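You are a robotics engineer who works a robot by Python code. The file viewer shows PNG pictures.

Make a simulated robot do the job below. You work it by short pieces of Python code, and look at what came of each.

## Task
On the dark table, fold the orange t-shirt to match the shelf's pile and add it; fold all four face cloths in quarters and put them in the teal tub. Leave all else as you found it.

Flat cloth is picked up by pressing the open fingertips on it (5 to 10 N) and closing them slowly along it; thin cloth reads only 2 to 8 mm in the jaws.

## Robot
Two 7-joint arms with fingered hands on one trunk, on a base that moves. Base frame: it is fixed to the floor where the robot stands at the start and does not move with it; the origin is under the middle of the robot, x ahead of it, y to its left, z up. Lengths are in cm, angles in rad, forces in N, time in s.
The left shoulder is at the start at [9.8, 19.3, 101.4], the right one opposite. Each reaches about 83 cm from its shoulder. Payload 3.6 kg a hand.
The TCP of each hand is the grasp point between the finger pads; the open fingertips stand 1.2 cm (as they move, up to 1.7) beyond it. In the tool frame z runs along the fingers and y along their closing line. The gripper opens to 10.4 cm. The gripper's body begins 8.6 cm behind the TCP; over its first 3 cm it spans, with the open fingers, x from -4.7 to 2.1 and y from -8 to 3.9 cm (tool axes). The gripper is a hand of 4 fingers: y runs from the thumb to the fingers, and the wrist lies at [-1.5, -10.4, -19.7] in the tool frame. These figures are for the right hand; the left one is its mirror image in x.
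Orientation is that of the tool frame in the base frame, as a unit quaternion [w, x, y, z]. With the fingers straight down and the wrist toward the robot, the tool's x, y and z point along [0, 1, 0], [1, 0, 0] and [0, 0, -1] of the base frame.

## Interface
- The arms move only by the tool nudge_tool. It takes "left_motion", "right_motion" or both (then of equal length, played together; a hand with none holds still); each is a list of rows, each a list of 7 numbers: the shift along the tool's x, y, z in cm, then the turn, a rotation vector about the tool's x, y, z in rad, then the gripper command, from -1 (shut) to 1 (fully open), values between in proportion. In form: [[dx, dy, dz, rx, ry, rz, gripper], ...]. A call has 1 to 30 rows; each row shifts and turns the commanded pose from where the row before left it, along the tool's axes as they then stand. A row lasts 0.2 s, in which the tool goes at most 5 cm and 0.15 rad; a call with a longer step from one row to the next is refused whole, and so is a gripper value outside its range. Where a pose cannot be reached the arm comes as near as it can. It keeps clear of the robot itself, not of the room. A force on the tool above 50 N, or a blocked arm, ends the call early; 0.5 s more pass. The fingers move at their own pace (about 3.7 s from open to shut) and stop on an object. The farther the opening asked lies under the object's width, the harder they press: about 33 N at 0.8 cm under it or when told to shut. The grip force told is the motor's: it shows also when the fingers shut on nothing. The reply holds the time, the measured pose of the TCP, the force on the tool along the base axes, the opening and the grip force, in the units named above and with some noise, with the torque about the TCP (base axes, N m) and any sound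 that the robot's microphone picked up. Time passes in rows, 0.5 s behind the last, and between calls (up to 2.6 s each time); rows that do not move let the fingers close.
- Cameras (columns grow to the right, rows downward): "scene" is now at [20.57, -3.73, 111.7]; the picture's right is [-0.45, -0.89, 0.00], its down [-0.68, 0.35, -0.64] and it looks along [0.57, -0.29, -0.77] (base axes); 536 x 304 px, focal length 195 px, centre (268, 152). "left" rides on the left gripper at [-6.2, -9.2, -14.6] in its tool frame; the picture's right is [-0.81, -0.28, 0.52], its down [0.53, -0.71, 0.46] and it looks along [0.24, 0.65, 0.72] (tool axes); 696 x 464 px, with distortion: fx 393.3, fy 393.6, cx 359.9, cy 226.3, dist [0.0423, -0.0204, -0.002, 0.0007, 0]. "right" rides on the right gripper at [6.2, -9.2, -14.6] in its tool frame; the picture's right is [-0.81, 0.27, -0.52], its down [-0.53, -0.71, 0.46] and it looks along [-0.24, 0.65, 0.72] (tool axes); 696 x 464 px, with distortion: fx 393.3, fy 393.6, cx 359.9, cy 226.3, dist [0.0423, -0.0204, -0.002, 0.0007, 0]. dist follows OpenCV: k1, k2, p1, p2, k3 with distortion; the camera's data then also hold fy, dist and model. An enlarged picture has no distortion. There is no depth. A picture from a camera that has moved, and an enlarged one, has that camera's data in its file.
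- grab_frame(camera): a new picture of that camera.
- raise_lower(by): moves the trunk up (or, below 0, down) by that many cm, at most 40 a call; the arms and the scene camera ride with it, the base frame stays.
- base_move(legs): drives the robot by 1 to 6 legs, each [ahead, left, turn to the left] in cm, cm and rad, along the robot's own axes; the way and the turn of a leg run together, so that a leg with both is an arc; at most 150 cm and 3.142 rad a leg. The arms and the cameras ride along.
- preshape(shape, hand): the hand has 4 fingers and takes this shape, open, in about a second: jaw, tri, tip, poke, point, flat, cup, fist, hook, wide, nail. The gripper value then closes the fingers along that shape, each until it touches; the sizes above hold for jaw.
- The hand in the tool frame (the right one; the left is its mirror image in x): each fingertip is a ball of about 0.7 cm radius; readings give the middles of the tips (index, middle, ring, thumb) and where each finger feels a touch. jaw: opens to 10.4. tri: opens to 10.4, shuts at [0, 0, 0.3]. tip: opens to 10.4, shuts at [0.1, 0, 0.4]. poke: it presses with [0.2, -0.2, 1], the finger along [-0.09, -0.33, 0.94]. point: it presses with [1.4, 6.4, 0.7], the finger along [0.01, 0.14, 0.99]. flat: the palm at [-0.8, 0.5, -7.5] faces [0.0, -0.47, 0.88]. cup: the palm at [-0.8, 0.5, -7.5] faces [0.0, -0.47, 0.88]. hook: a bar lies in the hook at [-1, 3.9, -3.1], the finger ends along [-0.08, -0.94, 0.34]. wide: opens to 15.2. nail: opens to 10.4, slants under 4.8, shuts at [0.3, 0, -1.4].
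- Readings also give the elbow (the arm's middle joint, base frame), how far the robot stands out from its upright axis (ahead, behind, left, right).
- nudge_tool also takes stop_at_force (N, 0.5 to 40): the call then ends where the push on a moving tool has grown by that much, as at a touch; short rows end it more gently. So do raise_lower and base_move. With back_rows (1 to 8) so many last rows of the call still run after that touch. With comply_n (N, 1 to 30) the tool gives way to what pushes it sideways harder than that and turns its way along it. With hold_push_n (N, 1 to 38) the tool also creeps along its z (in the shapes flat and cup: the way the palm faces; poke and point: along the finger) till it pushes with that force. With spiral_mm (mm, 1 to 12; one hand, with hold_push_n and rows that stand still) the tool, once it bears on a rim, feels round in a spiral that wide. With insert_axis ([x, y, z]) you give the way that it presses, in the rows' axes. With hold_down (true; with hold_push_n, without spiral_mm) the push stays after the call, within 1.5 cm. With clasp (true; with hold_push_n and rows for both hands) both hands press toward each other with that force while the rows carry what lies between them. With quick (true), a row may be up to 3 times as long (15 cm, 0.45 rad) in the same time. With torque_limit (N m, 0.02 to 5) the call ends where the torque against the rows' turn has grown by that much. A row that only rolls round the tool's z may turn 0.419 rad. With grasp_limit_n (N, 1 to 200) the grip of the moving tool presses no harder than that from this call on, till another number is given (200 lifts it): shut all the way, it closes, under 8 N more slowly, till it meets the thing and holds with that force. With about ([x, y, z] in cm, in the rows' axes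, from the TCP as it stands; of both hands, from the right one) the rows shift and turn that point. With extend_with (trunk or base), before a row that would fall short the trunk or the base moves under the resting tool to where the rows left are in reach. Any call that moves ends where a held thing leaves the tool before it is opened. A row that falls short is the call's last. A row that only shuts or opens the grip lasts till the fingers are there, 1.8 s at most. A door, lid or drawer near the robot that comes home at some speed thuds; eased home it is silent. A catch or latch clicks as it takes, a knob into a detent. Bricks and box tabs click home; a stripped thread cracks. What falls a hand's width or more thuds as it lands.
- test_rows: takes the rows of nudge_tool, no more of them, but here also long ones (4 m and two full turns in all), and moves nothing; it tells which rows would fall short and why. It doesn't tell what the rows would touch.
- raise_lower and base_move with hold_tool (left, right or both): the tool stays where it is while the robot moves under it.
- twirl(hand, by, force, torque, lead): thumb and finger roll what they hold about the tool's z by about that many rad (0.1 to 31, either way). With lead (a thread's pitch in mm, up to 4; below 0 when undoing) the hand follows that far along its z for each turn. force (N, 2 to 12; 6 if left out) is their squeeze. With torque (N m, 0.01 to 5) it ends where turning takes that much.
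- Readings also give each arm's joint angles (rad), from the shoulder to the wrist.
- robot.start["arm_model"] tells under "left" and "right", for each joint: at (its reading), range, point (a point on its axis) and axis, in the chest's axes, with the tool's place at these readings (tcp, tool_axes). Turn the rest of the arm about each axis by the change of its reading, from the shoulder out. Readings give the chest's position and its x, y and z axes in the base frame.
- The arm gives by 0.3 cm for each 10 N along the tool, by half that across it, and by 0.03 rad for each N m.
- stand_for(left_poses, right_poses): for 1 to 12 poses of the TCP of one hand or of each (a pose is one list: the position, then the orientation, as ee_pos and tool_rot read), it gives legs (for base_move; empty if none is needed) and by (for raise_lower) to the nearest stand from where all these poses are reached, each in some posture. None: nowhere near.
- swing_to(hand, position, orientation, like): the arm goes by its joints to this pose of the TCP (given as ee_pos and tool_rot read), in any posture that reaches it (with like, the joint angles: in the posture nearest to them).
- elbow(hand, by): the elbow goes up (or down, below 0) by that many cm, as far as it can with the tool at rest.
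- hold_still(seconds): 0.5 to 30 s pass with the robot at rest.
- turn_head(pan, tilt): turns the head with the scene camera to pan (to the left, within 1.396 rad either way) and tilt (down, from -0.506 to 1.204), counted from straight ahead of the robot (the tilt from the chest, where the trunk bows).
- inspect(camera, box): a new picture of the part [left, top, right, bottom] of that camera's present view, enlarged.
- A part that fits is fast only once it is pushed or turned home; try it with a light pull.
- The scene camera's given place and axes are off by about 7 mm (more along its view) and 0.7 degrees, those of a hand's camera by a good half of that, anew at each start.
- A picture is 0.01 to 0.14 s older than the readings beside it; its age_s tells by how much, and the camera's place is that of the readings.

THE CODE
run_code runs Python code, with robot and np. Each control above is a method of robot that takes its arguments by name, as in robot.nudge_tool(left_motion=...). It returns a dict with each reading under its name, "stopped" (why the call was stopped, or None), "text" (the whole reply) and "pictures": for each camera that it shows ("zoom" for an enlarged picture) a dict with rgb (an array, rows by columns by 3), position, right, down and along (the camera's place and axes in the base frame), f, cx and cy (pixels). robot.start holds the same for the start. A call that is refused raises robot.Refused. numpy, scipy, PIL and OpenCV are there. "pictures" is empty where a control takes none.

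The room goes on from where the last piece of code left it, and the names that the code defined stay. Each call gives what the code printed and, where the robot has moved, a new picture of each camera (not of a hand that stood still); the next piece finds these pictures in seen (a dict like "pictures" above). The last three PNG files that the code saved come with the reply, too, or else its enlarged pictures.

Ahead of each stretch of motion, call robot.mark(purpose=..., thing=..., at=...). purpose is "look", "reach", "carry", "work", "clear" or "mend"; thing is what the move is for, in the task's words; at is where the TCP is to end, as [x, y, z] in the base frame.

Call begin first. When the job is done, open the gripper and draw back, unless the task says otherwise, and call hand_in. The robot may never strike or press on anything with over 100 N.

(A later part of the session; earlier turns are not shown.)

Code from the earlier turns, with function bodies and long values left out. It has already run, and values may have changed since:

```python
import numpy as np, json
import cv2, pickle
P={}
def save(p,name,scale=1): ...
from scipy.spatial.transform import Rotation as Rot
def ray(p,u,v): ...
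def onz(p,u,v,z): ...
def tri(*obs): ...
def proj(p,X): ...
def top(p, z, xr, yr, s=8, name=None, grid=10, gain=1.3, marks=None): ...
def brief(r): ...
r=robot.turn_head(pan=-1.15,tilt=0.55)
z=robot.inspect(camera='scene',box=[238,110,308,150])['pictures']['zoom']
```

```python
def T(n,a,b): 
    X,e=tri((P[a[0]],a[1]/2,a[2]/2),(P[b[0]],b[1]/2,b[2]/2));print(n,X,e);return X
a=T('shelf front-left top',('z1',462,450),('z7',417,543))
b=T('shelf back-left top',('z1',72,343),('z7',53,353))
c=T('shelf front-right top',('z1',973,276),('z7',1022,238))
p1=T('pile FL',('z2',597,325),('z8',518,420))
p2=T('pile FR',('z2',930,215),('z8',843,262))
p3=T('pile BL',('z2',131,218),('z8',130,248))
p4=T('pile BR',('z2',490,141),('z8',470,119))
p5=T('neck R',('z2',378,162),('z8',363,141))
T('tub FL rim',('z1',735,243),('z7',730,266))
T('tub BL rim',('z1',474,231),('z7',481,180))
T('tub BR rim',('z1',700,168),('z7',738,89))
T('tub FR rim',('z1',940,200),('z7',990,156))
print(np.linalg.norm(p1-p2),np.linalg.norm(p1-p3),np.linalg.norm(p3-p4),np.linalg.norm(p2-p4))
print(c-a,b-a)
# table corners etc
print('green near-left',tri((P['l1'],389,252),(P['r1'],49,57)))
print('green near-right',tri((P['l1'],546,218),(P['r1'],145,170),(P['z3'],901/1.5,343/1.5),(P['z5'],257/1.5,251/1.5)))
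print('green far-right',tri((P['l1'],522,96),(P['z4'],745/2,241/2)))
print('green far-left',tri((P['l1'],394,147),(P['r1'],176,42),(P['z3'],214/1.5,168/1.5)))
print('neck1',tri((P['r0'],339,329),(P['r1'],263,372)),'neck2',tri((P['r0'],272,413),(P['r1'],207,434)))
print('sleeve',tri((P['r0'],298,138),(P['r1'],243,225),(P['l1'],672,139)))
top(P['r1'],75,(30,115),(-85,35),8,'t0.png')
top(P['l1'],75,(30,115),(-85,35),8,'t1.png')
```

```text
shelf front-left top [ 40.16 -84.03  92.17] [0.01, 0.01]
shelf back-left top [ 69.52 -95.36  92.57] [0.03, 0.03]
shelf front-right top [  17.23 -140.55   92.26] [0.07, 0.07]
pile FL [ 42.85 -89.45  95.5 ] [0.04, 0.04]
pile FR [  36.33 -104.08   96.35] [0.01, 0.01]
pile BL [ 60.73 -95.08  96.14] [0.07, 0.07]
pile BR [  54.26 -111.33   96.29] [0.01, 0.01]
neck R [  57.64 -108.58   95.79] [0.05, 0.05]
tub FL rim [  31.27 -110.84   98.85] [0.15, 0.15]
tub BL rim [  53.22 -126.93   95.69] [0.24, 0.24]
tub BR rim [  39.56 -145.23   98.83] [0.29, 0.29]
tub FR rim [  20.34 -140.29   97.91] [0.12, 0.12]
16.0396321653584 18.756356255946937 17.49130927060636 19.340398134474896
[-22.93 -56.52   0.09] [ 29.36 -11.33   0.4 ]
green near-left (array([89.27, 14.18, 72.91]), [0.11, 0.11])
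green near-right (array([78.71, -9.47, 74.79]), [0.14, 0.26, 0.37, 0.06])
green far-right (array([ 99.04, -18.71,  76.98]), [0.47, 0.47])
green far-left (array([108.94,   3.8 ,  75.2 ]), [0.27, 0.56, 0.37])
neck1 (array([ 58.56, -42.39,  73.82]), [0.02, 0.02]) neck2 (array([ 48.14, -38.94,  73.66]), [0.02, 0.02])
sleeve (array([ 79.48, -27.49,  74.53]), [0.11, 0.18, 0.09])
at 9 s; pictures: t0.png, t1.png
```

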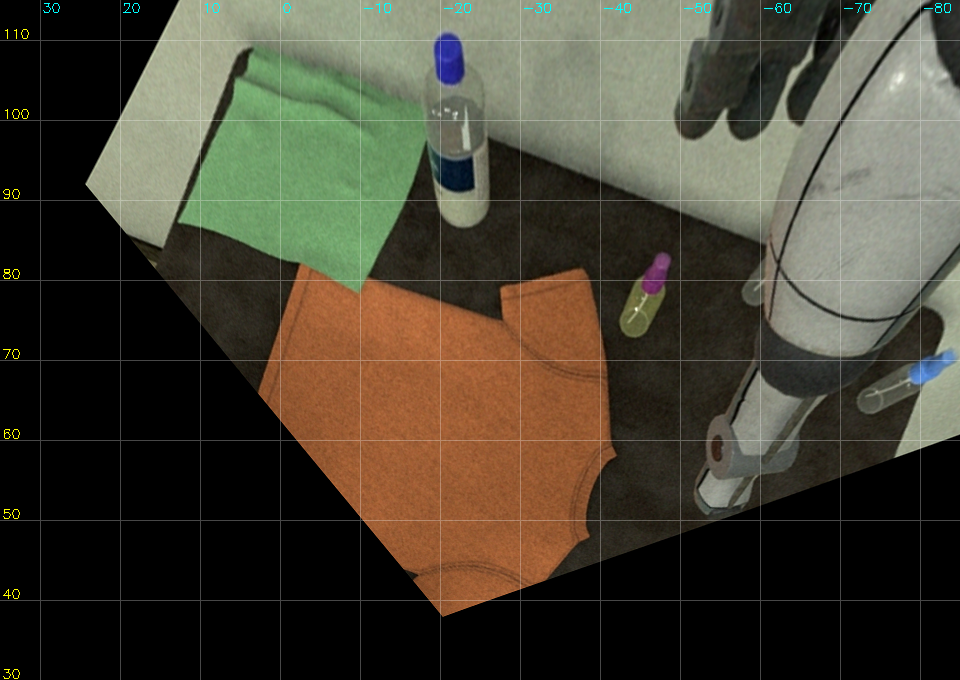

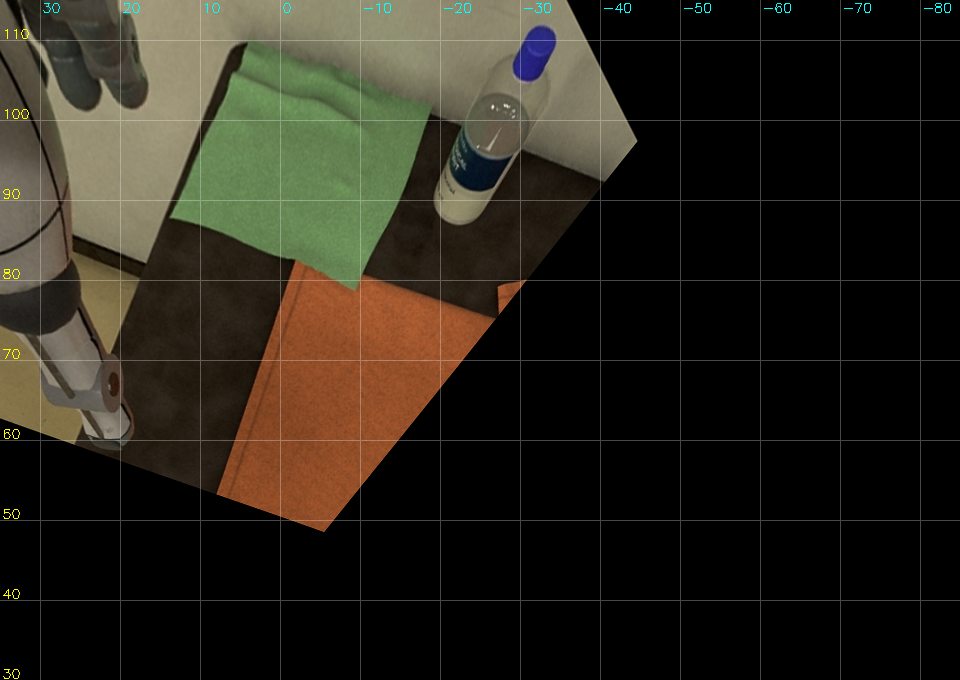

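```python
TH=-0.386
RB=Rot.from_euler('z',TH).as_matrix()   # room -> base
def b2r(p): return np.asarray(p,float)@RB
def r2b(p): return np.asarray(p,float)@RB.T
def rp(p):
    q=dict(p)
    for k in ('position','right','down','along'): q[k]=b2r(p[k])
    return q
def q2R(q): return Rot.from_quat([q[1],q[2],q[3],q[0]]).as_matrix()
def R2q(R):
    q=Rot.from_matrix(R).as_quat();return [float(q[3]),float(q[0]),float(q[1]),float(q[2])]
R0=np.array([[0,1,0],[1,0,0],[0,0,-1.]]).T
def ori(yaw=0,pitch=0,roll=0):
    # degrees, room frame. yaw: left positive. pitch>0: fingers point toward tool +y (away from wrist). roll>0: fingers point to the left
    return Rot.from_euler('z',yaw,degrees=True).as_matrix()@Rot.from_euler('y',-pitch,degrees=True).as_matrix()@Rot.from_euler('x',roll,degrees=True).as_matrix()@R0
def ypr(R):
    e=Rot.from_matrix(R@R0.T).as_euler('ZYX',degrees=True);return np.round([e[0],-e[1],e[2]],1)
S={'r':r}
def pose(h,r=None):
    r=r or S['r'];return b2r(r[h+'_ee_pos']),RB.T@q2R(r[h+'_tool_rot'])
def basepose(r=None):
    r=r or S['r'];x,y,t=r['robot x, y, heading'];p=b2r([x,y,0]);return np.array([p[0],p[1],t-TH])
AM=robot.start['arm_model']
def fk(h,q,full=False):
    m=AM[h];R=np.eye(3);t=np.zeros(3);pts=[];ax=[]
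    for i in range(7):
        a=np.array(m['axis'][i]);a=a/np.linalg.norm(a);c=np.array(m['point'][i])
        pts.append(R@c+t);ax.append(R@a)
        Ri=Rot.from_rotvec(a*(q[i]-m['at'][i])).as_matrix()
        t=t+R@(c-Ri@c);R=R@Ri
    p=R@np.array(m['tcp'])+t;Rt=R@np.array(m['tool_axes']).T
    return (p,Rt,np.array(pts),np.array(ax)) if full else (p,Rt)
def chest(r=None):
    r=r or S['r'];return b2r(r['chest position']),RB.T@np.array(r['chest axes']).T
for h in ('left','right'):
    c,C=chest();p,R=fk(h,r[h+'_joint angles']);print(c+C@p,pose(h)[0],ypr(C@R),ypr(pose(h)[1]))
top(rp(P['s0']),74.7,(30,105),(-55,50),9,'t0.png',grid=5)
top(rp(P['r1']),74.7,(30,105),(-55,50),9,'t1.png',grid=5)
top(rp(P['z7']),96,(60,105),(-130,-55),12,'t2.png',grid=5)
```

```text
[ 51.68335576  26.67174717 113.93612906] [ 51.70412913  26.66803762 113.91      ] [22.   0.1 -0.2] [22.   0.  -0.2]
[ 57.52374549 -13.08076948 122.109141  ] [ 57.5359744  -13.04861104 122.16      ] [22.2 -0.2  0. ] [22.3 -0.2  0. ]
at 9 s; pictures: t0.png, t1.png, t2.png
```

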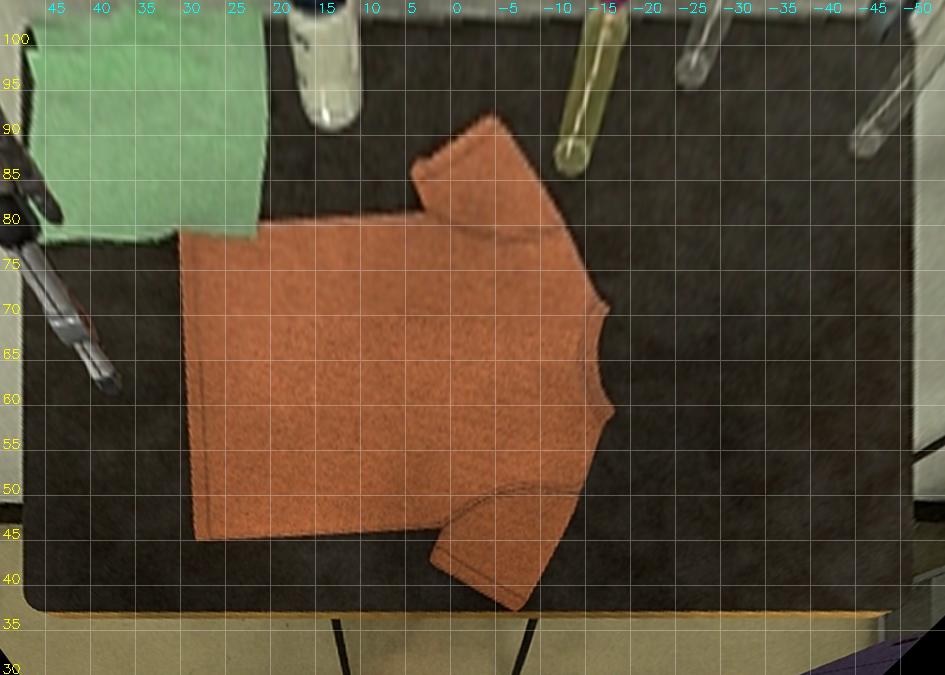

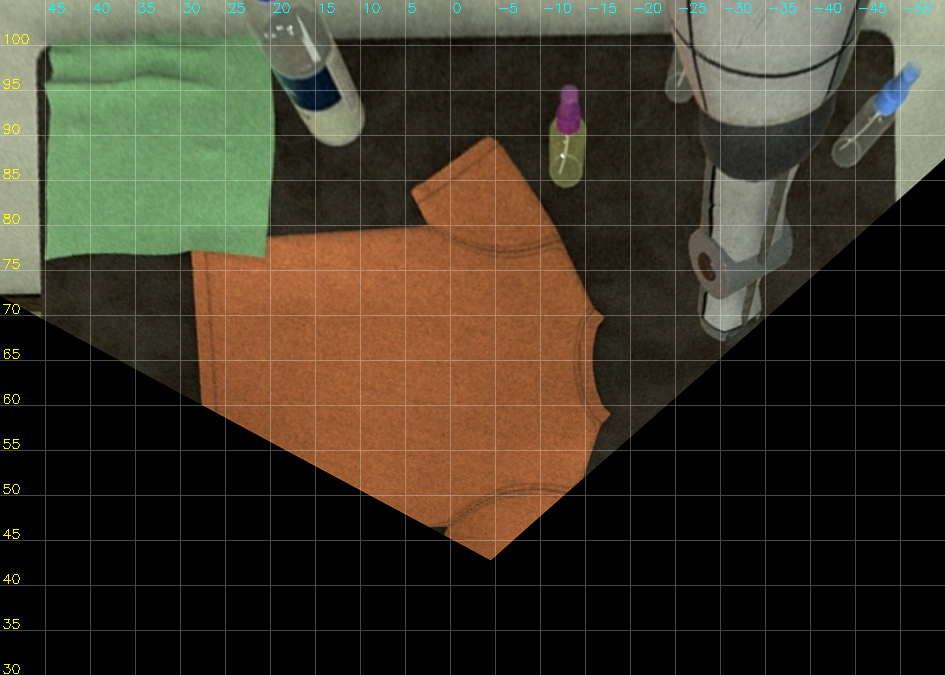

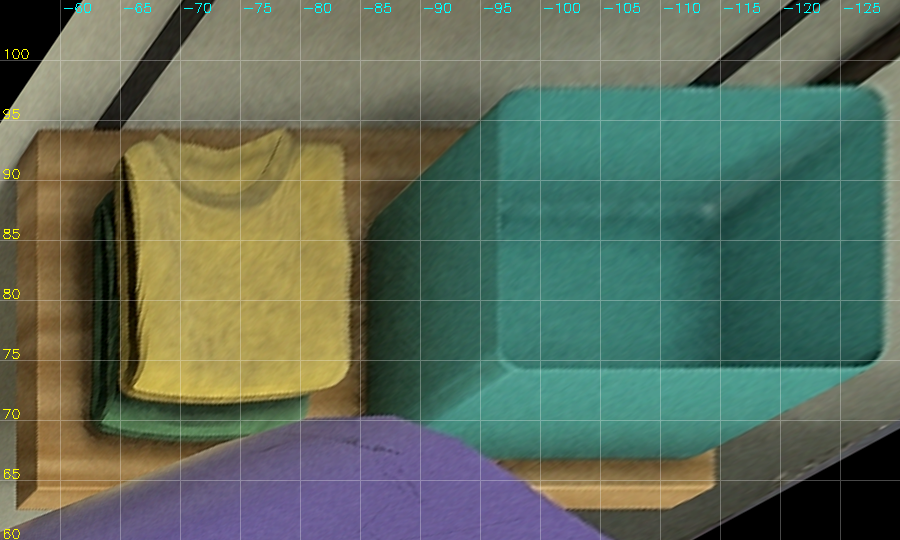

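```python
def onx(p,u,v,x):
    o,d=ray(p,u,v);return o+d*(x-o[0])/d[0]
z6=rp(P['z6']);z7=rp(P['z7'])
print('lower back-left',onx(z7,53/2,353/2,100.5))
A=onx(z6,48/2,338/2,100.5);print('upper back-left',A)
print('upper FL',onz(z6,337/2,394/2,A[2]),'FR',onz(z6,1007/2,280/2,A[2]))
for n,(u,v) in dict(grey=(330,355),pink=(520,330),pink2=(715,308),purple=(820,284)).items(): print(n,onz(z6,u/2,v/2,A[2]))
def bp(p,R): return [float(x) for x in r2b(p)]+R2q(RB@R)
near=dict(left_poses=[bp([47,25,75.5],ori(4)),bp([43,25,76],ori(4)),bp([53,25,77],ori(4,-40))],right_poses=[bp([41.5,-5.5,75.5],ori(4)),bp([37,-5.5,76],ori(4)),bp([66,-4,77],ori(4,-40))])
far=dict(left_poses=[bp([72,27,75.5],ori(4)),bp([62,27,77],ori(4,40))],right_poses=[bp([82,-3,75.5],ori(4)),bp([54,-4,77],ori(4,40))])
for d in (near,far):
    print(robot.stand_for(**d))
top(rp(P['l1']),74.7,(30,105),(-55,50),9,'t0.png',grid=5)
```

```text
lower back-left [100.5        -62.32927799  92.44467588]
upper back-left [100.5        -62.29754701 125.7241323 ]
upper FL [ 76.77819705 -62.56691541 125.7241323 ] FR [  76.85718156 -123.3786828   125.7241323 ]
grey [ 85.39322367 -69.75803659 125.7241323 ]
pink [ 84.40846774 -83.29012396 125.7241323 ]
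pink2 [ 82.22432865 -98.36574824 125.7241323 ]
purple [  84.39913879 -112.48967164  125.7241323 ]
{'stopped': None, 'text': 'legs: [[22.5, 22.5, 0.0]]\nby: -20.0', 'legs': [[22.5, 22.5, 0.0]], 'by': -20.0, 'pictures': {}}
{'stopped': None, 'text': 'legs: [[15.0, -15.0, 0.0]]\nby: -20.0', 'legs': [[15.0, -15.0, 0.0]], 'by': -20.0, 'pictures': {}}
at 9 s; pictures: scene, t0.png
```

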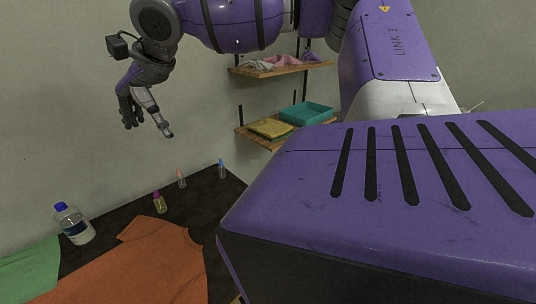

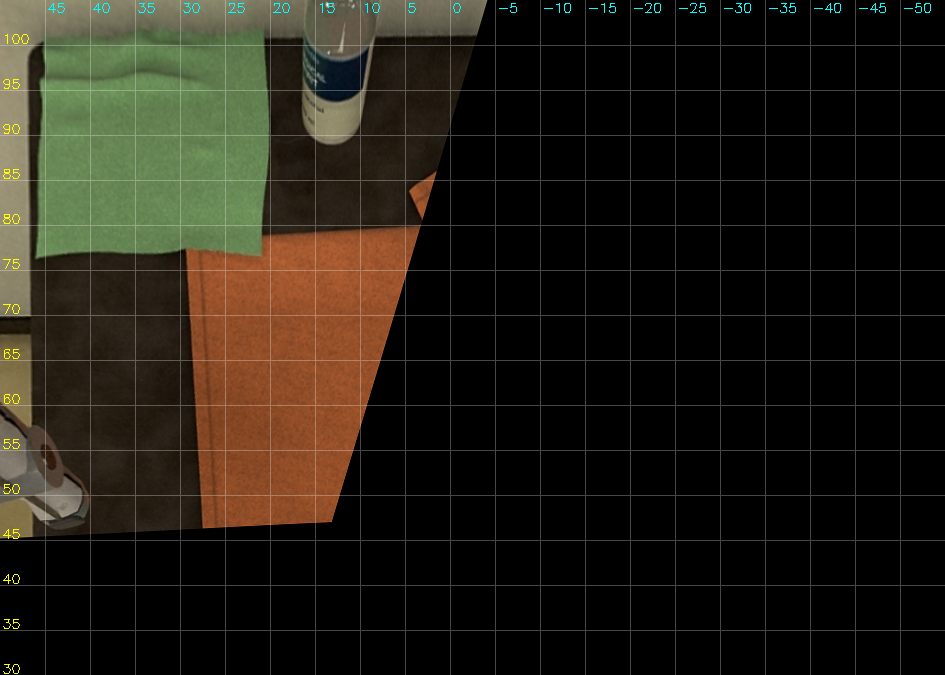

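```python
from scipy.optimize import least_squares
def Rz(a): return Rot.from_euler('z',a).as_matrix()
def vbp(p,R,B):
    # pose p,R (room) as if the base stood at B (room x,y,heading), expressed for the present stand
    B0=basepose();M=Rz(B0[2]-B[2])
    return bp(M@(np.asarray(p,float)-[B[0],B[1],0])+[B0[0],B0[1],0],M@R)
def stand(B,L=None,Rr=None):
    k={}
    if L: k['left_poses']=[vbp(p,R,B) for p,R in L]
    if Rr: k['right_poses']=[vbp(p,R,B) for p,R in Rr]
    a=robot.stand_for(**k);return a['text'].replace('\n',' ')
def chest_at(B,z):
    pit=np.interp(z,[78.4,102.62,127.31,132],[52,37.2,17.0,12]);x=np.interp(z,[78.4,102.62,127.31,132],[12,8.1,1.8,0.3])
    return np.array([B[0],B[1],z])+Rz(B[2])@[x,0,0],Rz(B[2])@Rot.from_euler('y',pit,degrees=True).as_matrix()
def ik(h,p,R,c,C,q0,iters=60,reg=0.02):
    m=AM[h];lo,hi=np.array(m['range']).T;pt=C.T@(np.asarray(p,float)-c);Rt=C.T@R;q=np.array(q0,float)
    for it in range(iters):
        pp,RR,pts,ax=fk(h,q,True)
        e=np.r_[(pt-pp)/20,Rot.from_matrix(Rt@RR.T).as_rotvec()]
        if np.linalg.norm(e)<2e-3: break
        J=np.vstack([np.cross(ax,pp-pts).T/20,ax.T])
        w=np.ones(7)
        for k in range(2):
            Jw=J*w;dq=w*(Jw.T@np.linalg.solve(Jw@Jw.T+reg**2*np.eye(6),e))
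            hit=((q<=lo+0.03)&(dq<0))|((q>=hi-0.03)&(dq>0))
            if not hit.any(): break
            w[hit]=0
        n=np.abs(dq).max()
        if n>0.3: dq*=0.3/n
        q=np.clip(q+dq,lo+0.02,hi-0.02)
    pp,RR,pts,ax=fk(h,q,True)
    return q,np.linalg.norm(pt-pp),np.degrees(np.linalg.norm(Rot.from_matrix(Rt@RR.T).as_rotvec())),c+pts@C.T
nearL=[([47,25,75.5],ori(4)),([43,25,76],ori(4)),([53,25,77],ori(4,-35))]
nearR=[([41.5,-5.5,75.5],ori(4)),([37,-5.5,76],ori(4)),([66,-4,77],ori(4,-35))]
farL=[([72,27,75.5],ori(4)),([62,27,77],ori(4,40))]
farR=[([82,-3,75.5],ori(4)),([54,-4,77],ori(4,40))]
for B in ([0,8,0],[6,8,0],[12,8,0],[16,8,0]):
    print(B,'near',stand(B,nearL,nearR),'| far',stand(B,farL,farR))
for B in ([4,8,0],[10,8,0]):
  for z in (100,108,116):
    c,C=chest_at(B,z);print('B',B,'z',z)
    for h,L in (('left',nearL+farL),('right',nearR+farR)):
        q=np.array(robot.start['right_joint angles'])
        o=[]
        for p,R in L:
            q,ep,er,pts=ik(h,p,R,c,C,q);o.append('%.1f/%.0f q4 %.1f q6 %.1f'%(ep,er,q[3],q[5]))
        print('  ',h,' | '.join(o))
```

```text
[0, 8, 0] near legs: [[15.0, 15.0, 0.0], [0.0, 0.0, 0.262]] by: -10.0 | far legs: [[15.0, -15.0, 0.0], [0.0, 0.0, 0.262]] by: -20.0
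[6, 8, 0] near legs: [[15.0, 0.0, 0.0], [0.0, 0.0, 0.262]] by: 0.0 | far legs: [[15.0, 7.5, 0.0]] by: -10.0
[12, 8, 0] near legs: [[7.5, 0.0, 0.0], [0.0, 0.0, 0.262]] by: 0.0 | far legs: [[15.0, 0.0, 0.0]] by: -10.0
[16, 8, 0] near legs: [[7.5, 7.5, 0.0]] by: 0.0 | far legs: [[7.5, 0.0, 0.0]] by: -10.0
B [4, 8, 0] z 100
   left 1.1/3 q4 2.5 q6 -1.2 | 3.0/9 q4 2.5 q6 -1.6 | 0.0/0 q4 1.8 q6 -1.6 | 0.0/0 q4 1.5 q6 -1.2 | 0.0/0 q4 2.3 q6 -1.3
   right 3.5/10 q4 2.5 q6 -1.6 | 5.4/17 q4 2.5 q6 -1.7 | 7.7/15 q4 1.2 q6 -1.6 | 14.7/17 q4 1.1 q6 -1.1 | 1.0/1 q4 2.5 q6 -1.5
B [4, 8, 0] z 108
   left 0.0/0 q4 2.4 q6 -1.1 | 1.2/2 q4 2.5 q6 -1.3 | 0.0/0 q4 1.7 q6 -1.1 | 0.0/0 q4 1.4 q6 -0.8 | 0.0/0 q4 2.1 q6 -1.3
   right 1.7/3 q4 2.5 q6 -1.4 | 4.3/9 q4 2.5 q6 -1.4 | 4.0/9 q4 1.3 q6 -1.3 | 7.2/13 q4 1.2 q6 -0.6 | 0.0/0 q4 2.3 q6 -1.6
B [4, 8, 0] z 116
   left 0.0/0 q4 2.2 q6 -1.1 | 0.0/0 q4 2.3 q6 -1.2 | 0.0/0 q4 1.5 q6 -1.0 | 3.4/5 q4 1.3 q6 -0.5 | 1.4/4 q4 1.8 q6 -1.3
   right 0.0/0 q4 2.3 q6 -1.2 | 0.0/0 q4 2.5 q6 -1.4 | 5.9/15 q4 1.3 q6 -0.8 | 15.1/20 q4 1.2 q6 -0.4 | 2.4/7 q4 2.1 q6 -1.4
B [10, 8, 0] z 100
   left 3.9/12 q4 2.5 q6 -1.5 | 5.7/18 q4 2.5 q6 -1.7 | 0.0/0 q4 2.1 q6 -1.7 | 0.0/0 q4 1.8 q6 -1.3 | 0.0/0 q4 2.5 q6 -1.5
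   right 6.1/19 q4 2.5 q6 -1.8 | 8.0/25 q4 2.5 q6 -2.0 | 1.6/3 q4 1.5 q6 -1.7 | 6.1/7 q4 1.3 q6 -1.0 | 4.8/7 q4 2.5 q6 -2.0
B [10, 8, 0] z 108
   left 2.2/4 q4 2.5 q6 -1.4 | 4.5/10 q4 2.5 q6 -1.4 | 0.0/0 q4 2.0 q6 -1.3 | 0.0/0 q4 1.7 q6 -0.9 | 0.0/0 q4 2.2 q6 -1.5
   right 4.9/11 q4 2.5 q6 -1.4 | 7.9/15 q4 2.5 q6 -1.7 | 2.0/3 q4 1.4 q6 -1.4 | 4.1/5 q4 1.3 q6 -0.8 | 0.0/0 q4 2.4 q6 -1.8
B [10, 8, 0] z 116
   left 0.0/0 q4 2.4 q6 -1.3 | 0.0/0 q4 2.5 q6 -1.4 | 0.0/0 q4 1.8 q6 -0.8 | 0.3/0 q4 1.4 q6 -0.7 | 1.2/4 q4 2.0 q6 -1.5
   right 0.0/0 q4 2.5 q6 -1.4 | 2.9/4 q4 2.5 q6 -1.4 | 3.6/10 q4 1.4 q6 -0.9 | 10.6/14 q4 1.3 q6 -0.5 | 2.8/9 q4 2.2 q6 -1.5
at 9 s; pictures: scene
```

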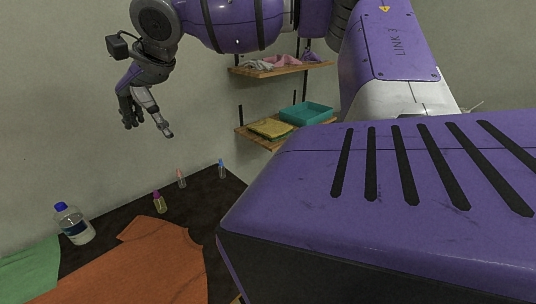

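```python
_AM={h:dict(a=[np.array(a)/np.linalg.norm(a) for a in AM[h]['axis']],c=[np.array(c) for c in AM[h]['point']],at=np.array(AM[h]['at']),tcp=np.array(AM[h]['tcp']),T=np.array(AM[h]['tool_axes']).T) for h in AM}
for h in _AM:
    _AM[h]['K']=[np.array([[0,-a[2],a[1]],[a[2],0,-a[0]],[-a[1],a[0],0]]) for a in _AM[h]['a']]
    _AM[h]['K2']=[K@K for K in _AM[h]['K']]
    U,_,Vt=np.linalg.svd(_AM[h]['T']);_AM[h]['T']=U@Vt
I3=np.eye(3)
def fk(h,q,full=False):
    m=_AM[h];R=I3;t=np.zeros(3);pts=np.zeros((7,3));ax=np.zeros((7,3));d=np.asarray(q)-m['at'];s=np.sin(d);co=1-np.cos(d)
    for i in range(7):
        c=m['c'][i];pts[i]=R@c+t;ax[i]=R@m['a'][i]
        R=R@(I3+s[i]*m['K'][i]+co[i]*m['K2'][i]);t=pts[i]-R@c
    p=R@m['tcp']+t;Rt=R@m['T']
    return (p,Rt,pts,ax) if full else (p,Rt)
def ik(h,p,R,c,C,q0,wq=0.002):
    lo,hi=np.array(AM[h]['range']).T;lo=lo+0.03;hi=hi-0.03;pt=C.T@(np.asarray(p,float)-c);Rt=C.T@R;q0=np.clip(np.array(q0,float),lo+1e-3,hi-1e-3)
    def f(q):
        pp,RR=fk(h,q);return np.r_[(pp-pt)/20,cv2.Rodrigues(RR@Rt.T)[0].ravel(),wq*(q-q0)]
    def j(q):
        pp,RR,pts,ax=fk(h,q,True);return np.vstack([np.cross(ax,pp-pts).T/20,ax.T,wq*np.eye(7)])
    q=least_squares(f,q0,j,bounds=(lo,hi),max_nfev=60).x
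    pp,RR,pts,ax=fk(h,q,True)
    return q,np.linalg.norm(pt-pp),np.degrees(np.linalg.norm(cv2.Rodrigues(RR@Rt.T)[0])),c+pts@C.T
QS=[np.array([0.68,1.5,0.0,1.9,1.3,-1.1,0.6]),np.array([1.5,0.6,-0.8,1.7,0.7,-1.6,0.8])]
for h in ('left','right'):
    for q4 in (0.05,0.3,0.6,1.2,1.8,2.5):
        p,R,pts,ax=fk(h,[0.7,1.5,0,q4,1,-1,0.6],True);print(h,q4,np.linalg.norm(pts[5]-pts[1]).round(1),end='; ')
    print()
    p,R,pts,ax=fk(h,AM[h]['at'],True);print('wrist in tool',R.T@(pts[5]-p),R.T@(pts[6]-p),R.T@ax[6])
for B in ([4,8,0],[10,8,0],[16,8,0]):
  for z in (104,112,120):
    c,C=chest_at(B,z);print('B',B,'z',z)
    for h,L in (('left',nearL+farL),('right',nearR+farR)):
        o=[]
        for p,R in L:
            q,ep,er,pts=min((ik(h,p,R,c,C,q) for q in QS),key=lambda a:a[1]+a[2]/3);o.append('%.1f/%.0f q4 %.1f q6 %.1f'%(ep,er,q[3],q[5]))
        print('  ',h,' | '.join(o))
```

```text
left 0.05 60.1; left 0.3 60.2; left 0.6 59.0; left 1.2 52.8; left 1.8 41.9; left 2.5 24.6; 
wrist in tool [  1.49708831 -10.44282696 -19.73267827] [  1.4984139   -7.13713095 -15.33876519] [ 5.84093430e-05 -6.01780936e-01 -7.98661193e-01]
right 0.05 60.1; right 0.3 60.2; right 0.6 59.0; right 1.2 52.8; right 1.8 41.9; right 2.5 24.6; 
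wrist in tool [ -1.50150335 -10.44124537 -19.72373146] [ -1.49604608  -7.13561056 -15.32634033] [-2.56311203e-05  6.01857697e-01  7.98603351e-01]
B [4, 8, 0] z 104
   left 0.4/1 q4 2.5 q6 -1.7 | 2.6/7 q4 2.5 q6 -1.7 | 0.0/0 q4 1.8 q6 -2.0 | 0.0/0 q4 1.5 q6 -1.3 | 0.0/0 q4 2.2 q6 -1.1
   right 3.1/8 q4 2.5 q6 -1.3 | 5.2/15 q4 2.5 q6 -1.1 | 0.0/0 q4 1.0 q6 -1.8 | 0.0/0 q4 0.6 q6 -1.0 | 0.0/0 q4 2.4 q6 -1.2
B [4, 8, 0] z 112
   left 0.0/0 q4 2.3 q6 -1.5 | 0.0/0 q4 2.4 q6 -1.5 | 0.0/0 q4 1.6 q6 -1.8 | 0.0/0 q4 1.2 q6 -1.1 | 0.0/0 q4 1.9 q6 -1.0
   right 0.0/0 q4 2.5 q6 -1.5 | 2.6/4 q4 2.5 q6 -1.3 | 0.0/0 q4 0.6 q6 -1.6 | 1.4/3 q4 0.2 q6 -0.7 | 0.0/0 q4 2.1 q6 -1.1
B [4, 8, 0] z 120
   left 0.0/0 q4 2.1 q6 -1.2 | 0.0/0 q4 2.2 q6 -1.3 | 0.0/0 q4 1.4 q6 -1.6 | 0.0/0 q4 0.8 q6 -0.8 | 0.0/0 q4 1.6 q6 -0.2
   right 0.0/0 q4 2.2 q6 -1.3 | 0.0/0 q4 2.3 q6 -1.3 | 1.2/4 q4 0.2 q6 -1.2 | 4.8/8 q4 0.2 q6 -0.5 | 0.0/0 q4 1.8 q6 -0.2
B [10, 8, 0] z 104
   left 3.6/9 q4 2.5 q6 -1.7 | 5.5/16 q4 2.5 q6 -1.6 | 0.0/0 q4 2.0 q6 -2.0 | 0.0/0 q4 1.8 q6 -1.4 | 0.0/0 q4 2.4 q6 -1.0
   right 5.8/17 q4 2.5 q6 -1.2 | 7.6/23 q4 2.5 q6 -1.2 | 0.0/0 q4 1.4 q6 -1.9 | 0.0/0 q4 1.2 q6 -1.2 | 1.6/3 q4 2.5 q6 -0.6
B [10, 8, 0] z 112
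   left 0.2/0 q4 2.5 q6 -1.5 | 3.0/4 q4 2.5 q6 -1.5 | 0.0/0 q4 1.9 q6 -1.8 | 0.0/0 q4 1.6 q6 -1.2 | 0.0/0 q4 2.1 q6 -0.6
   right 3.3/4 q4 2.5 q6 -1.4 | 6.0/8 q4 2.5 q6 -1.6 | 0.0/0 q4 1.2 q6 -1.7 | 0.0/0 q4 0.9 q6 -1.0 | 0.0/0 q4 2.3 q6 -1.2
B [10, 8, 0] z 120
   left 0.0/0 q4 2.2 q6 -1.3 | 0.0/0 q4 2.3 q6 -1.3 | 0.0/0 q4 1.7 q6 -1.6 | 0.0/0 q4 1.3 q6 -1.0 | 0.0/0 q4 1.8 q6 -1.1
   right 0.0/0 q4 2.3 q6 -1.3 | 0.0/0 q4 2.4 q6 -1.4 | 0.0/0 q4 0.8 q6 -1.5 | 0.8/1 q4 0.2 q6 -0.6 | 0.0/0 q4 2.0 q6 -1.1
B [16, 8, 0] z 104
   left 6.3/18 q4 2.5 q6 -1.6 | 8.0/24 q4 2.5 q6 -1.8 | 0.0/0 q4 2.3 q6 -2.0 | 0.0/0 q4 2.0 q6 -1.5 | 1.1/2 q4 2.5 q6 -1.5
   right 8.0/24 q4 2.5 q6 -1.5 | 8.7/27 q4 2.5 q6 -2.0 | 0.0/0 q4 1.7 q6 -2.0 | 0.0/0 q4 1.5 q6 -1.4 | 3.0/8 q4 2.5 q6 -0.3
B [16, 8, 0] z 112
   left 4.0/5 q4 2.5 q6 -1.5 | 6.6/7 q4 2.5 q6 -1.6 | 0.0/0 q4 2.1 q6 -1.8 | 0.0/0 q4 1.8 q6 -1.3 | 0.0/0 q4 2.3 q6 -1.2
   right 6.3/8 q4 2.5 q6 -1.8 | 6.1/14 q4 2.5 q6 -2.0 | 0.0/0 q4 1.5 q6 -1.8 | 0.0/0 q4 1.3 q6 -1.2 | 0.0/0 q4 2.4 q6 -1.4
B [16, 8, 0] z 120
   left 0.0/0 q4 2.4 q6 -1.3 | 0.0/0 q4 2.4 q6 -1.4 | 0.0/0 q4 1.9 q6 -1.7 | 0.0/0 q4 1.6 q6 -1.1 | 0.0/0 q4 1.9 q6 -1.2
   right 0.0/0 q4 2.4 q6 -1.4 | 0.6/1 q4 2.5 q6 -1.6 | 0.0/0 q4 1.3 q6 -1.6 | 0.0/0 q4 1.0 q6 -0.9 | 0.0/0 q4 2.1 q6 -0.7
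at 9 s; pictures: none, as the robot has not moved
```

```python
LOG=[]
def do(name,**k):
    r=getattr(robot,name)(**k)
    if 'left_ee_pos' in r: S['r']=r
    return r
def show(r=None):
    r=r or S['r']
    if r.get('stopped'): print('STOPPED:',r['stopped'])
    for h in ('left','right'):
        p,R=pose(h,r);print(h[0].upper(),p.round(2),'ypr',ypr(R),'F',b2r(r[h+'_contact_force']).round(1),'w',r[h+'_width'],'g',r[h+'_grip_force'],'q',np.round(r[h+'_joint angles'],2))
    print('t',r['t'],'base',basepose(r).round(3),'chest',chest(r)[0].round(1),'out',r['stands out'])
    known=('t:','left_ee','right_ee','left_tool','right_tool','left_contact_f','right_contact_f','left_ft','right_ft','left_width','right_width','left_grip_f','right_grip_f','left_shape','right_shape','left_fingertips','right_fingertips','left_joint','right_joint','left_elbow','right_elbow','trunk travel','robot x','stands out','chest','head pan')
    for l in r['text'].split('\n'):
        if l.strip() and not l.startswith(known): print('  >>',l)
def snap(cam,key=None):
    p=robot.grab_frame(camera=cam)['pictures'][cam]
    if key: P[key]=p
    return p
def goto_base(B,**k):
    B0=basepose();d=Rz(-B0[2])[:2,:2]@(np.array(B[:2],float)-B0[:2]);t=B[2]-B0[2]
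    a=Rz(-t/2)[:2,:2]@d/np.sinc(t/2/np.pi)
    return do('base_move',legs=[[float(a[0]),float(a[1]),float(t)]],**k)
robot.mark(purpose='look',thing='orange t-shirt',at=[48.4,-33.8,122])
do('turn_head',pan=0.0,tilt=0.95);show()
```

```text
L [ 51.7   26.67 113.94] ypr [22.   0.  -0.2] F [-0.1 -0.1 -0.2] w 10.37 g 0.1 q [ 1.54  0.32 -0.86  1.61  0.65 -1.76  0.84]
R [ 57.53 -13.05 122.18] ypr [22.3 -0.2  0. ] F [ 0.1 -0.1  0. ] w 10.37 g 0.1 q [ 0.04  2.12  0.38  1.86  1.77 -0.93  0.56]
t 10.8 base [ 0.186 -0.14   0.384] chest [  1.8   0.7 127.3] out [66.0, 26.0, 34.0, 53.0]
at 11 s; pictures: scene
```

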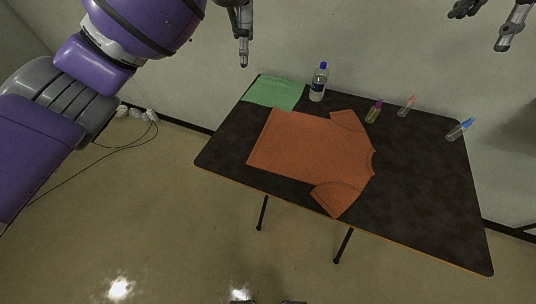

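```python
P['s4']=seen['scene']
robot.mark(purpose='reach',thing='orange t-shirt',at=r2b([47,25,75.5]).tolist())
r=goto_base([13,8,0]);show()
if not r['stopped']:
    do('raise_lower',by=-7);show()
for c,k in (('scene','s5'),('left','l2'),('right','r2')): snap(c,k)
top(rp(P['s5']),74.7,(30,105),(-55,50),9,'t0.png',grid=5)
```

```text
L [ 70.93  13.46 113.9 ] ypr [-0.1  0.  -0.2] F [-0.   0.1  0.2] w 10.37 g 0.0 q [ 1.54  0.32 -0.86  1.61  0.65 -1.76  0.84]
R [ 61.44 -25.55 122.15] ypr [ 0.2 -0.1  0.1] F [-0.2  0.1  0.2] w 10.37 g 0.1 q [ 0.04  2.12  0.38  1.86  1.77 -0.93  0.56]
t 12.7 base [1.2631e+01 8.1230e+00 4.0000e-03] chest [ 14.9   8.1 127.3] out [66.0, 26.0, 34.0, 53.0]
L [ 70.83  13.47 107.09] ypr [-0.1 -0.1 -0.5] F [ 0.  -0.1 -0.2] w 10.37 g 0.0 q [ 1.53  0.16 -0.58  1.73  0.4  -1.98  0.66]
R [ 61.34 -25.52 115.31] ypr [ 0.1 -0.   0. ] F [-0.   0.1 -0.2] w 10.37 g 0.1 q [ 0.3   2.01  0.4   1.94  1.72 -1.05  0.59]
t 14.2 base [1.265e+01 8.131e+00 4.000e-03] chest [ 17.7   8.2 119.8] out [66.0, 26.0, 29.0, 55.0]
at 14 s; pictures: scene, right, left, t0.png
```

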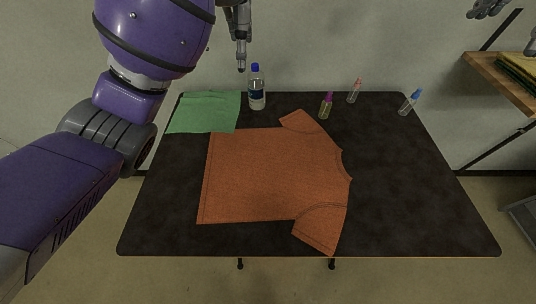

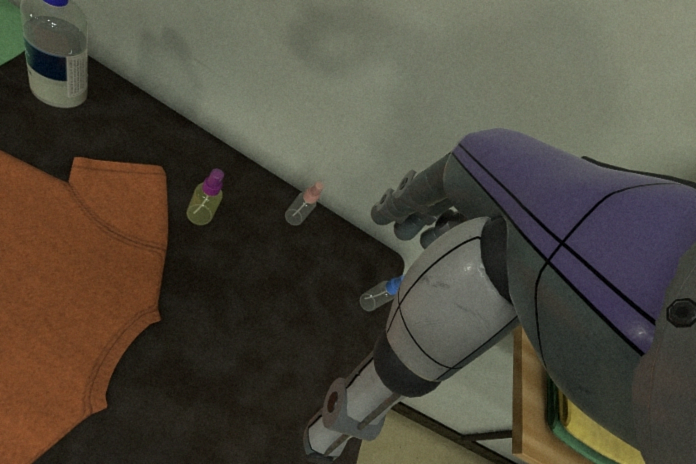

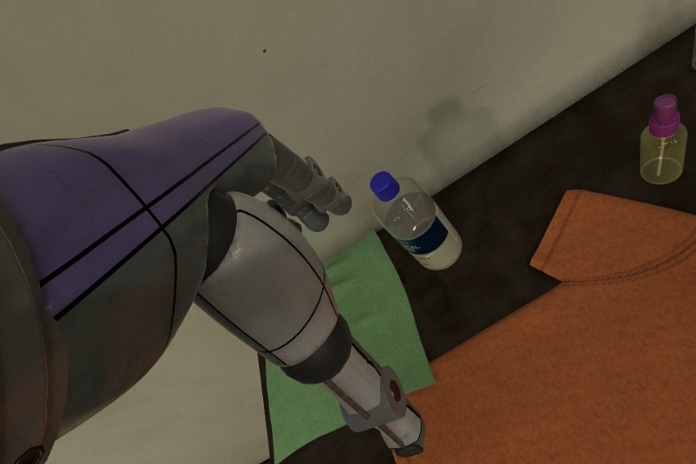

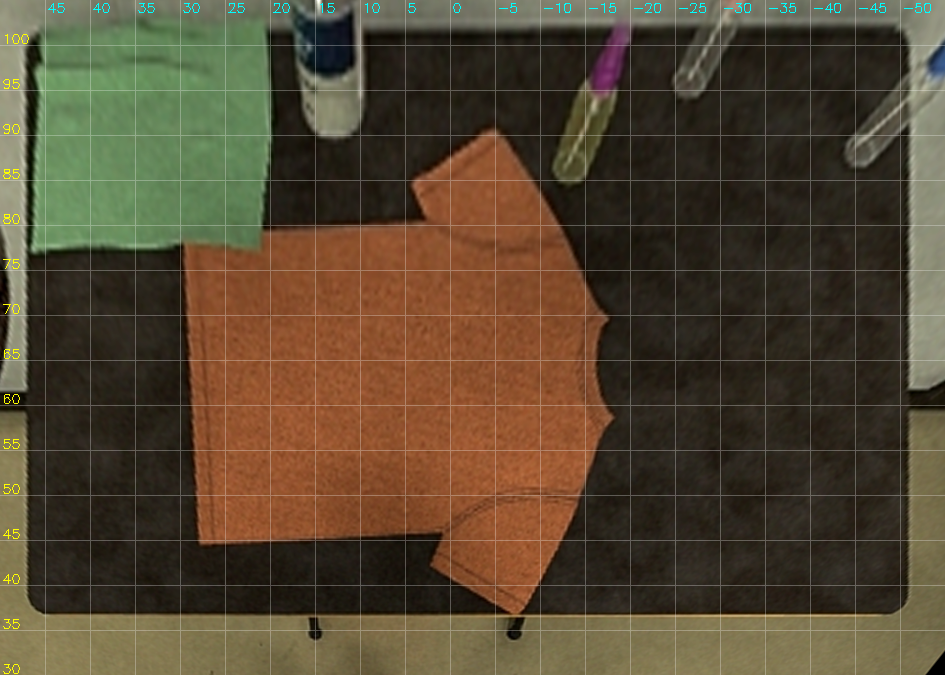

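```python
np.set_printoptions(suppress=True,precision=3,linewidth=200)
def patch(p,c,z,half,s=12):
    xs=c[0]+half-np.arange(int(2*half*s)+1)/s;ys=c[1]+half-np.arange(int(2*half*s)+1)/s
    Y,X=np.meshgrid(ys,xs);u,v=proj(p,np.stack([X,Y,np.full_like(X,z)],-1))
    H,W=p['rgb'].shape[:2]
    ok=(u.min()>0)and(v.min()>0)and(u.max()<W-1)and(v.max()<H-1)
    im=cv2.remap(np.asarray(p['rgb']).astype(np.float32),u.astype(np.float32),v.astype(np.float32),cv2.INTER_CUBIC)
    return cv2.GaussianBlur(im,(0,0),1.5),ok
def match(pref,p,c,z,half=2.0,search=2.8,s=12):
    a,ok=patch(pref,c,z,half,s)
    if not ok: return None
    b,_=patch(p,c,z,half+search,s)
    m=cv2.matchTemplate(b,a,cv2.TM_CCOEFF_NORMED);_,mx,_,(j,i)=cv2.minMaxLoc(m)
    if i in (0,m.shape[0]-1) or j in (0,m.shape[1]-1): return None
    di=0.5*(m[i-1,j]-m[i+1,j])/(m[i-1,j]-2*m[i,j]+m[i+1,j]);dj=0.5*(m[i,j-1]-m[i,j+1])/(m[i,j-1]-2*m[i,j]+m[i,j+1])
    n=(m.shape[0]-1)/2;c2=np.array([c[0]-(i+di-n)/s,c[1]-(j+dj-n)/s,z])
    if not patch(p,c2,z,half,s)[1]: return None
    return c2,mx
pts0=[(44.5,27.7),(36.7,-7.5),(42.2,2.3),(45.8,0.8),(58.5,-18),(69.5,-17.5),(90.7,-4.7),(84.4,4.3),(80.5,2.7),(77.3,21),(78,29.5),(77,46.5),(79.5,20.8)]
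views=['s0','s1','s2','s3','s4','s5','r0','r1','r2','l0','l1','l2']
OBS=[]
ref=rp(P['s5'])
for i,c in enumerate(pts0):
    line=[]
    for v in views:
        p=rp(P[v]);m=match(ref,p,c,74.7)
        if m and m[1]>0.93:
            u_,v_=proj(p,m[0]);OBS.append((v,i,float(u_),float(v_)));line.append('%s(%.1f,%.1f)'%(v,m[0][0]-c[0],m[0][1]-c[1]))
    print(c,' '.join(line))
CAMOF={'s':'scene','r':'right','l':'left'}
def corr(p,d):
    A=np.array([p['right'],p['down'],p['along']],float).T;U,_,Vt=np.linalg.svd(A);A=U@Vt
    A2=A@Rot.from_rotvec(d[3:]).as_matrix();q=dict(p);q['position']=np.asarray(p['position'])+A@d[:3];q['right'],q['down'],q['along']=A2.T;return q
def ba(OBS,pts0,zs=0.4,verbose=True):
    n=len(pts0);V={v:rp(P[v]) for v in set(o[0] for o in OBS)}
    sig=np.array([.5,.5,.7,.01,.01,.01]+[.3,.3,.4,.006,.006,.006]*2)
    def f(x):
        d={'s':x[:6],'r':x[6:12],'l':x[12:18]};X=x[19:].reshape(-1,3);Vc={v:corr(p,d[v[0]]) for v,p in V.items()};res=[]
        for v,i,u_,v_ in OBS:
            a,b=proj(Vc[v],X[i]);w=1/0.5 if v[0]=='s' else 1/1.0
            res+=[(a-u_)*w,(b-v_)*w]
        return np.r_[res,x[:18]/sig,(X[:,2]-x[18])/zs]
    x0=np.r_[np.zeros(18),74.7,np.array([[c[0],c[1],74.7] for c in pts0]).ravel()]
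    s=least_squares(f,x0,loss='soft_l1');x=s.x
    if verbose:
        print('rms',np.sqrt(np.mean(s.fun[:2*len(OBS)]**2)));print('scene',x[:6],'\nright',x[6:12],'\nleft',x[12:18],'\nz',x[18]);print(x[19:].reshape(-1,3))
        print('sd',np.sqrt(np.diag(np.linalg.inv(s.jac.T@s.jac)))[:19])
    return x
x=ba(OBS,pts0)
```

```text
(44.5, 27.7) s0(0.4,0.5) s2(-0.0,-0.4) s4(0.5,-0.1) s5(-0.0,-0.0)
(36.7, -7.5) s5(-0.0,-0.0)
(42.2, 2.3) s0(0.5,0.1) s4(0.5,-0.1) s5(-0.0,-0.0)
(45.8, 0.8) s0(0.6,0.1) s4(0.5,-0.1) s5(-0.0,0.0)
(58.5, -18) s0(0.8,-0.2) s1(0.3,1.0) s3(0.2,0.9) s4(0.4,-0.1) s5(-0.0,-0.0) r0(0.2,0.5) r1(0.3,0.4) r2(-0.2,0.2)
(69.5, -17.5) s0(1.0,-0.2) s1(0.3,1.0) s2(-0.0,-0.7) s3(0.1,0.9) s4(0.4,-0.0) s5(-0.0,-0.0) r0(-0.1,0.6) r1(-0.0,0.5) r2(-0.5,0.3)
(90.7, -4.7) s0(1.5,0.1) s1(0.4,1.0) s2(0.3,-0.6) s3(-0.1,0.7) s4(0.4,-0.0) s5(-0.0,-0.0) r0(-0.8,0.5) r1(-0.9,0.4) r2(-1.5,0.1) l2(-1.2,0.5)
(84.4, 4.3) s0(1.6,0.2) s1(0.6,0.9) s2(0.5,-0.6) s3(0.0,0.6) s4(0.4,-0.1) s5(-0.0,-0.0) r0(-0.7,0.2) r1(-0.8,-0.1) r2(-1.4,-0.4) l2(-1.2,0.2)
(80.5, 2.7) s0(1.1,0.1) s1(0.3,0.8) s2(0.1,-0.7) s3(-0.0,0.5) s4(0.4,-0.1) s5(-0.0,-0.0) r0(-0.7,0.1) r1(-0.5,-0.1) r2(-1.2,-0.5) l2(-0.9,0.2)
(77.3, 21) s2(0.2,-0.5) s3(-0.1,0.4) s4(0.3,-0.2) s5(-0.1,-0.0) r1(-0.8,-0.5) l1(-0.7,-0.1) l2(-1.1,-0.0)
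(78, 29.5) s0(1.2,0.5) s2(0.5,-0.3) s4(0.5,-0.1) s5(-0.0,-0.0) r1(-0.8,-0.9) l0(-0.1,-0.1) l1(-0.6,-0.3)
(77, 46.5) s4(0.5,-0.2) s5(-0.0,-0.0) r1(-0.8,-1.5) l1(-0.6,-0.4)
(79.5, 20.8) s0(1.0,0.4) s2(0.3,-0.4) s3(-0.1,0.4) s4(0.4,-0.2) s5(-0.0,-0.0) r0(-0.9,-0.4) r1(-0.8,-0.6) l0(-0.3,0.1) l1(-0.6,0.0) l2(-0.9,0.0)
rms 0.2855375227408986
scene [ 0.346  0.149  1.098 -0.006 -0.006 -0.004] 
right [-0.22  -0.105 -0.656 -0.003 -0.005  0.008] 
left [ 0.182  0.139 -0.006 -0.003  0.002  0.004] 
z 75.39158865565025
[[ 44.13   27.016  75.276]
 [ 36.79   -7.141  75.392]
 [ 42.031   2.378  75.388]
 [ 45.524   0.951  75.377]
 [ 57.772 -17.042  75.46 ]
 [ 68.311 -16.507  75.446]
 [ 88.529  -3.99   75.486]
 [ 82.415   4.528  75.603]
 [ 78.92    2.929  75.304]
 [ 75.631  20.636  75.431]
 [ 76.413  28.816  75.465]
 [ 75.603  45.434  75.219]
 [ 77.97   20.549  75.244]]
sd [0.111 0.196 0.084 0.002 0.002 0.001 0.175 0.183 0.185 0.003 0.003 0.002 0.205 0.23  0.202 0.004 0.004 0.003 0.214]
at 14 s; pictures: none, as the robot has not moved
```

```python
from scipy.spatial.transform import Slerp
from scipy.interpolate import CubicSpline, PchipInterpolator
CAL={'scene':x[:6].copy(),'right':x[6:12].copy(),'left':x[12:18].copy()}
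def cam(p,c): return corr(rp(p),CAL[c])
def V(key): return cam(P[key],CAMOF[key[0]])
def g_of(w): return float(np.clip(w/10.4*2-1,-1,1))
GW={'left':10.4,'right':10.4}   # opening last asked
def ease(n,a=0.25):
    t=np.linspace(0,1,400);v=np.minimum(1,np.minimum(t,1-t)/a+0.08);s=np.r_[0,np.cumsum((v[1:]+v[:-1])/2)];s/=s[-1]
    return np.interp(np.arange(1,n+1)/n,t,s)
def curve(h,wps,ts=None):
    # wps: list of (pos,R); returns f(s) through the present pose and the way points
    p0,R0_=pose(h);ps=[p0]+[np.asarray(w[0],float) for w in wps];Rs=[R0_]+[w[1] for w in wps]
    if ts is None:
        d=[max(np.linalg.norm(ps[i+1]-ps[i]),25*Rot.from_matrix(Rs[i].T@Rs[i+1]).magnitude(),1e-3) for i in range(len(wps))];ts=np.cumsum(d)/sum(d)
    ts=np.r_[0,ts];ts[-1]=1
    cs=PchipInterpolator(ts,np.array(ps),axis=0);sl=Slerp(ts,Rot.from_matrix(np.array(Rs)))
    return lambda s:(cs(s),sl(float(np.clip(s,0,1))).as_matrix())
def rows_from(h,poses,ws):
    p,R=pose(h);rows=[]
    for (p2,R2),w in zip(poses,ws):
        rows.append([float(v) for v in np.r_[R.T@(p2-p),Rot.from_matrix(R.T@R2).as_rotvec(),g_of(w)]]);p,R=p2,R2
    return rows
def plan(L=None,R=None,wl=None,wr=None,v=3.5,om=0.12,n=None,tl=None,tr=None,a=0.25,hold=0):
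    H={};
    if L is not None: H['left']=(curve('left',L,tl),wl)
    if R is not None: H['right']=(curve('right',R,tr),wr)
    def build(n):
        out={}
        for h,(f,w) in H.items():
            ss=np.r_[ease(n,a),np.ones(hold)]
            ws=[GW[h]]*len(ss) if w is None else ([w(s) for s in ss] if callable(w) else [w]*len(ss))
            out[h]=(rows_from(h,[f(s) for s in ss],ws),ws[-1])
        return out
    if n is None:
        for n in range(1,150):
            o=build(n);A=np.vstack([np.array(r[0]) for r in o.values()])
            if np.linalg.norm(A[:,:3],axis=1).max()<=v and np.linalg.norm(A[:,3:6],axis=1).max()<=om: break
    return build(n)
def test(pl):
    n=len(list(pl.values())[0][0])
    if n>30:
        pl2={}
        for h,(rows,w) in pl.items():
            k=int(np.ceil(n/30));rr=[]
            for i in range(0,n,k):
                p=np.zeros(3);R=np.eye(3)
                for r_ in rows[i:i+k]: p=p+R@r_[:3];R=R@Rot.from_rotvec(r_[3:6]).as_matrix()
                rr.append([float(v) for v in np.r_[p,Rot.from_matrix(R).as_rotvec(),r_[6]]])
            pl2[h]=(rr,w)
        pl=pl2
    t=robot.test_rows(**{h+'_motion':r[0] for h,r in pl.items()})['text'];print('test(%d rows):'%n,t);return t
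def run(pl,**k):
    n=len(list(pl.values())[0][0])
    nc=int(np.ceil(n/30));step=int(np.ceil(n/nc))
    for i in range(0,n,step):
        r=do('nudge_tool',**{h+'_motion':r_[0][i:i+step] for h,r_ in pl.items()},**k)
        for h,r_ in pl.items(): GW[h]=(r_[0][min(i+step,n)-1][6]+1)/2*10.4
        if r['stopped']: break
    return r
def mark(purpose,thing,p): robot.mark(purpose=purpose,thing=thing,at=[float(v) for v in r2b(p)])
def tips(h,r=None):
    r=r or S['r'];p,R=pose(h,r);return p+np.array(r[h+'_fingertips'])@R.T
pl=plan(L=[([47,24.8,82],ori(4))],R=[([41.6,-4.8,82],ori(4))],wl=3.6,wr=3.6,v=4.5)
t=test(pl)
```

```text
test(13 rows): right hand would fall short: row 6, 7, 8, 9, 10, 11, 12, 13 (row 6: joint 4 at its end (1 is at the shoulder); short by 1.0 cm and 0.0 rad; the last pose is in reach with the trunk moved by 5.0 cm; with extend_with the robot looks for a place from which the rows are in reach)
left fingertips at the last pose, as now bent (base frame): [[58.3, 3.0, 81.6], [58.9, 4.6, 81.5], [59.6, 6.1, 81.9], [47.4, 7.2, 81.7]]
right fingertips at the last pose, as now bent (base frame): [[42.4, -21.4, 81.6], [41.9, -23.0, 81.5], [41.4, -24.6, 81.9], [31.1, -18.3, 81.7]]
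at 14 s; pictures: scene
```

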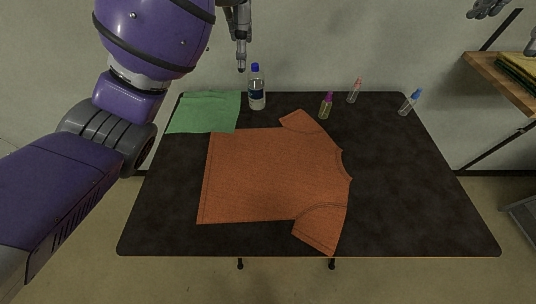

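```python
mark('reach','orange t-shirt',[41.6,-4.8,81])
do('raise_lower',by=6)
pl=plan(L=[([47,24.6,81],ori(4))],R=[([50,-10,93],ori(0)),([41.3,-4.4,81],ori(-8))],wl=3.6,wr=3.6,v=4.5)
t=test(pl)
if 'short' not in t:
    run(pl);show();print(S['r']['left_fingertips'],S['r']['right_fingertips'])
```

```text
test(15 rows): right hand would fall short: row 12, 13, 14, 15 (row 12: joint 1, 2 at its end (1 is at the shoulder); short by 1.0 cm and 0.017 rad; another posture of the arm reaches the last pose; with extend_with the robot looks for a place from which the rows are in reach)
left fingertips at the last pose, as now bent (base frame): [[58.1, 2.7, 80.8], [58.7, 4.3, 80.7], [59.3, 5.9, 81.1], [47.1, 6.9, 80.9]]
right fingertips at the last pose, as now bent (base frame): [[42.0, -22.1, 80.7], [41.2, -23.6, 80.6], [40.4, -25.1, 81.0], [31.6, -16.8, 80.8]]
at 15 s; pictures: scene, right, left
```

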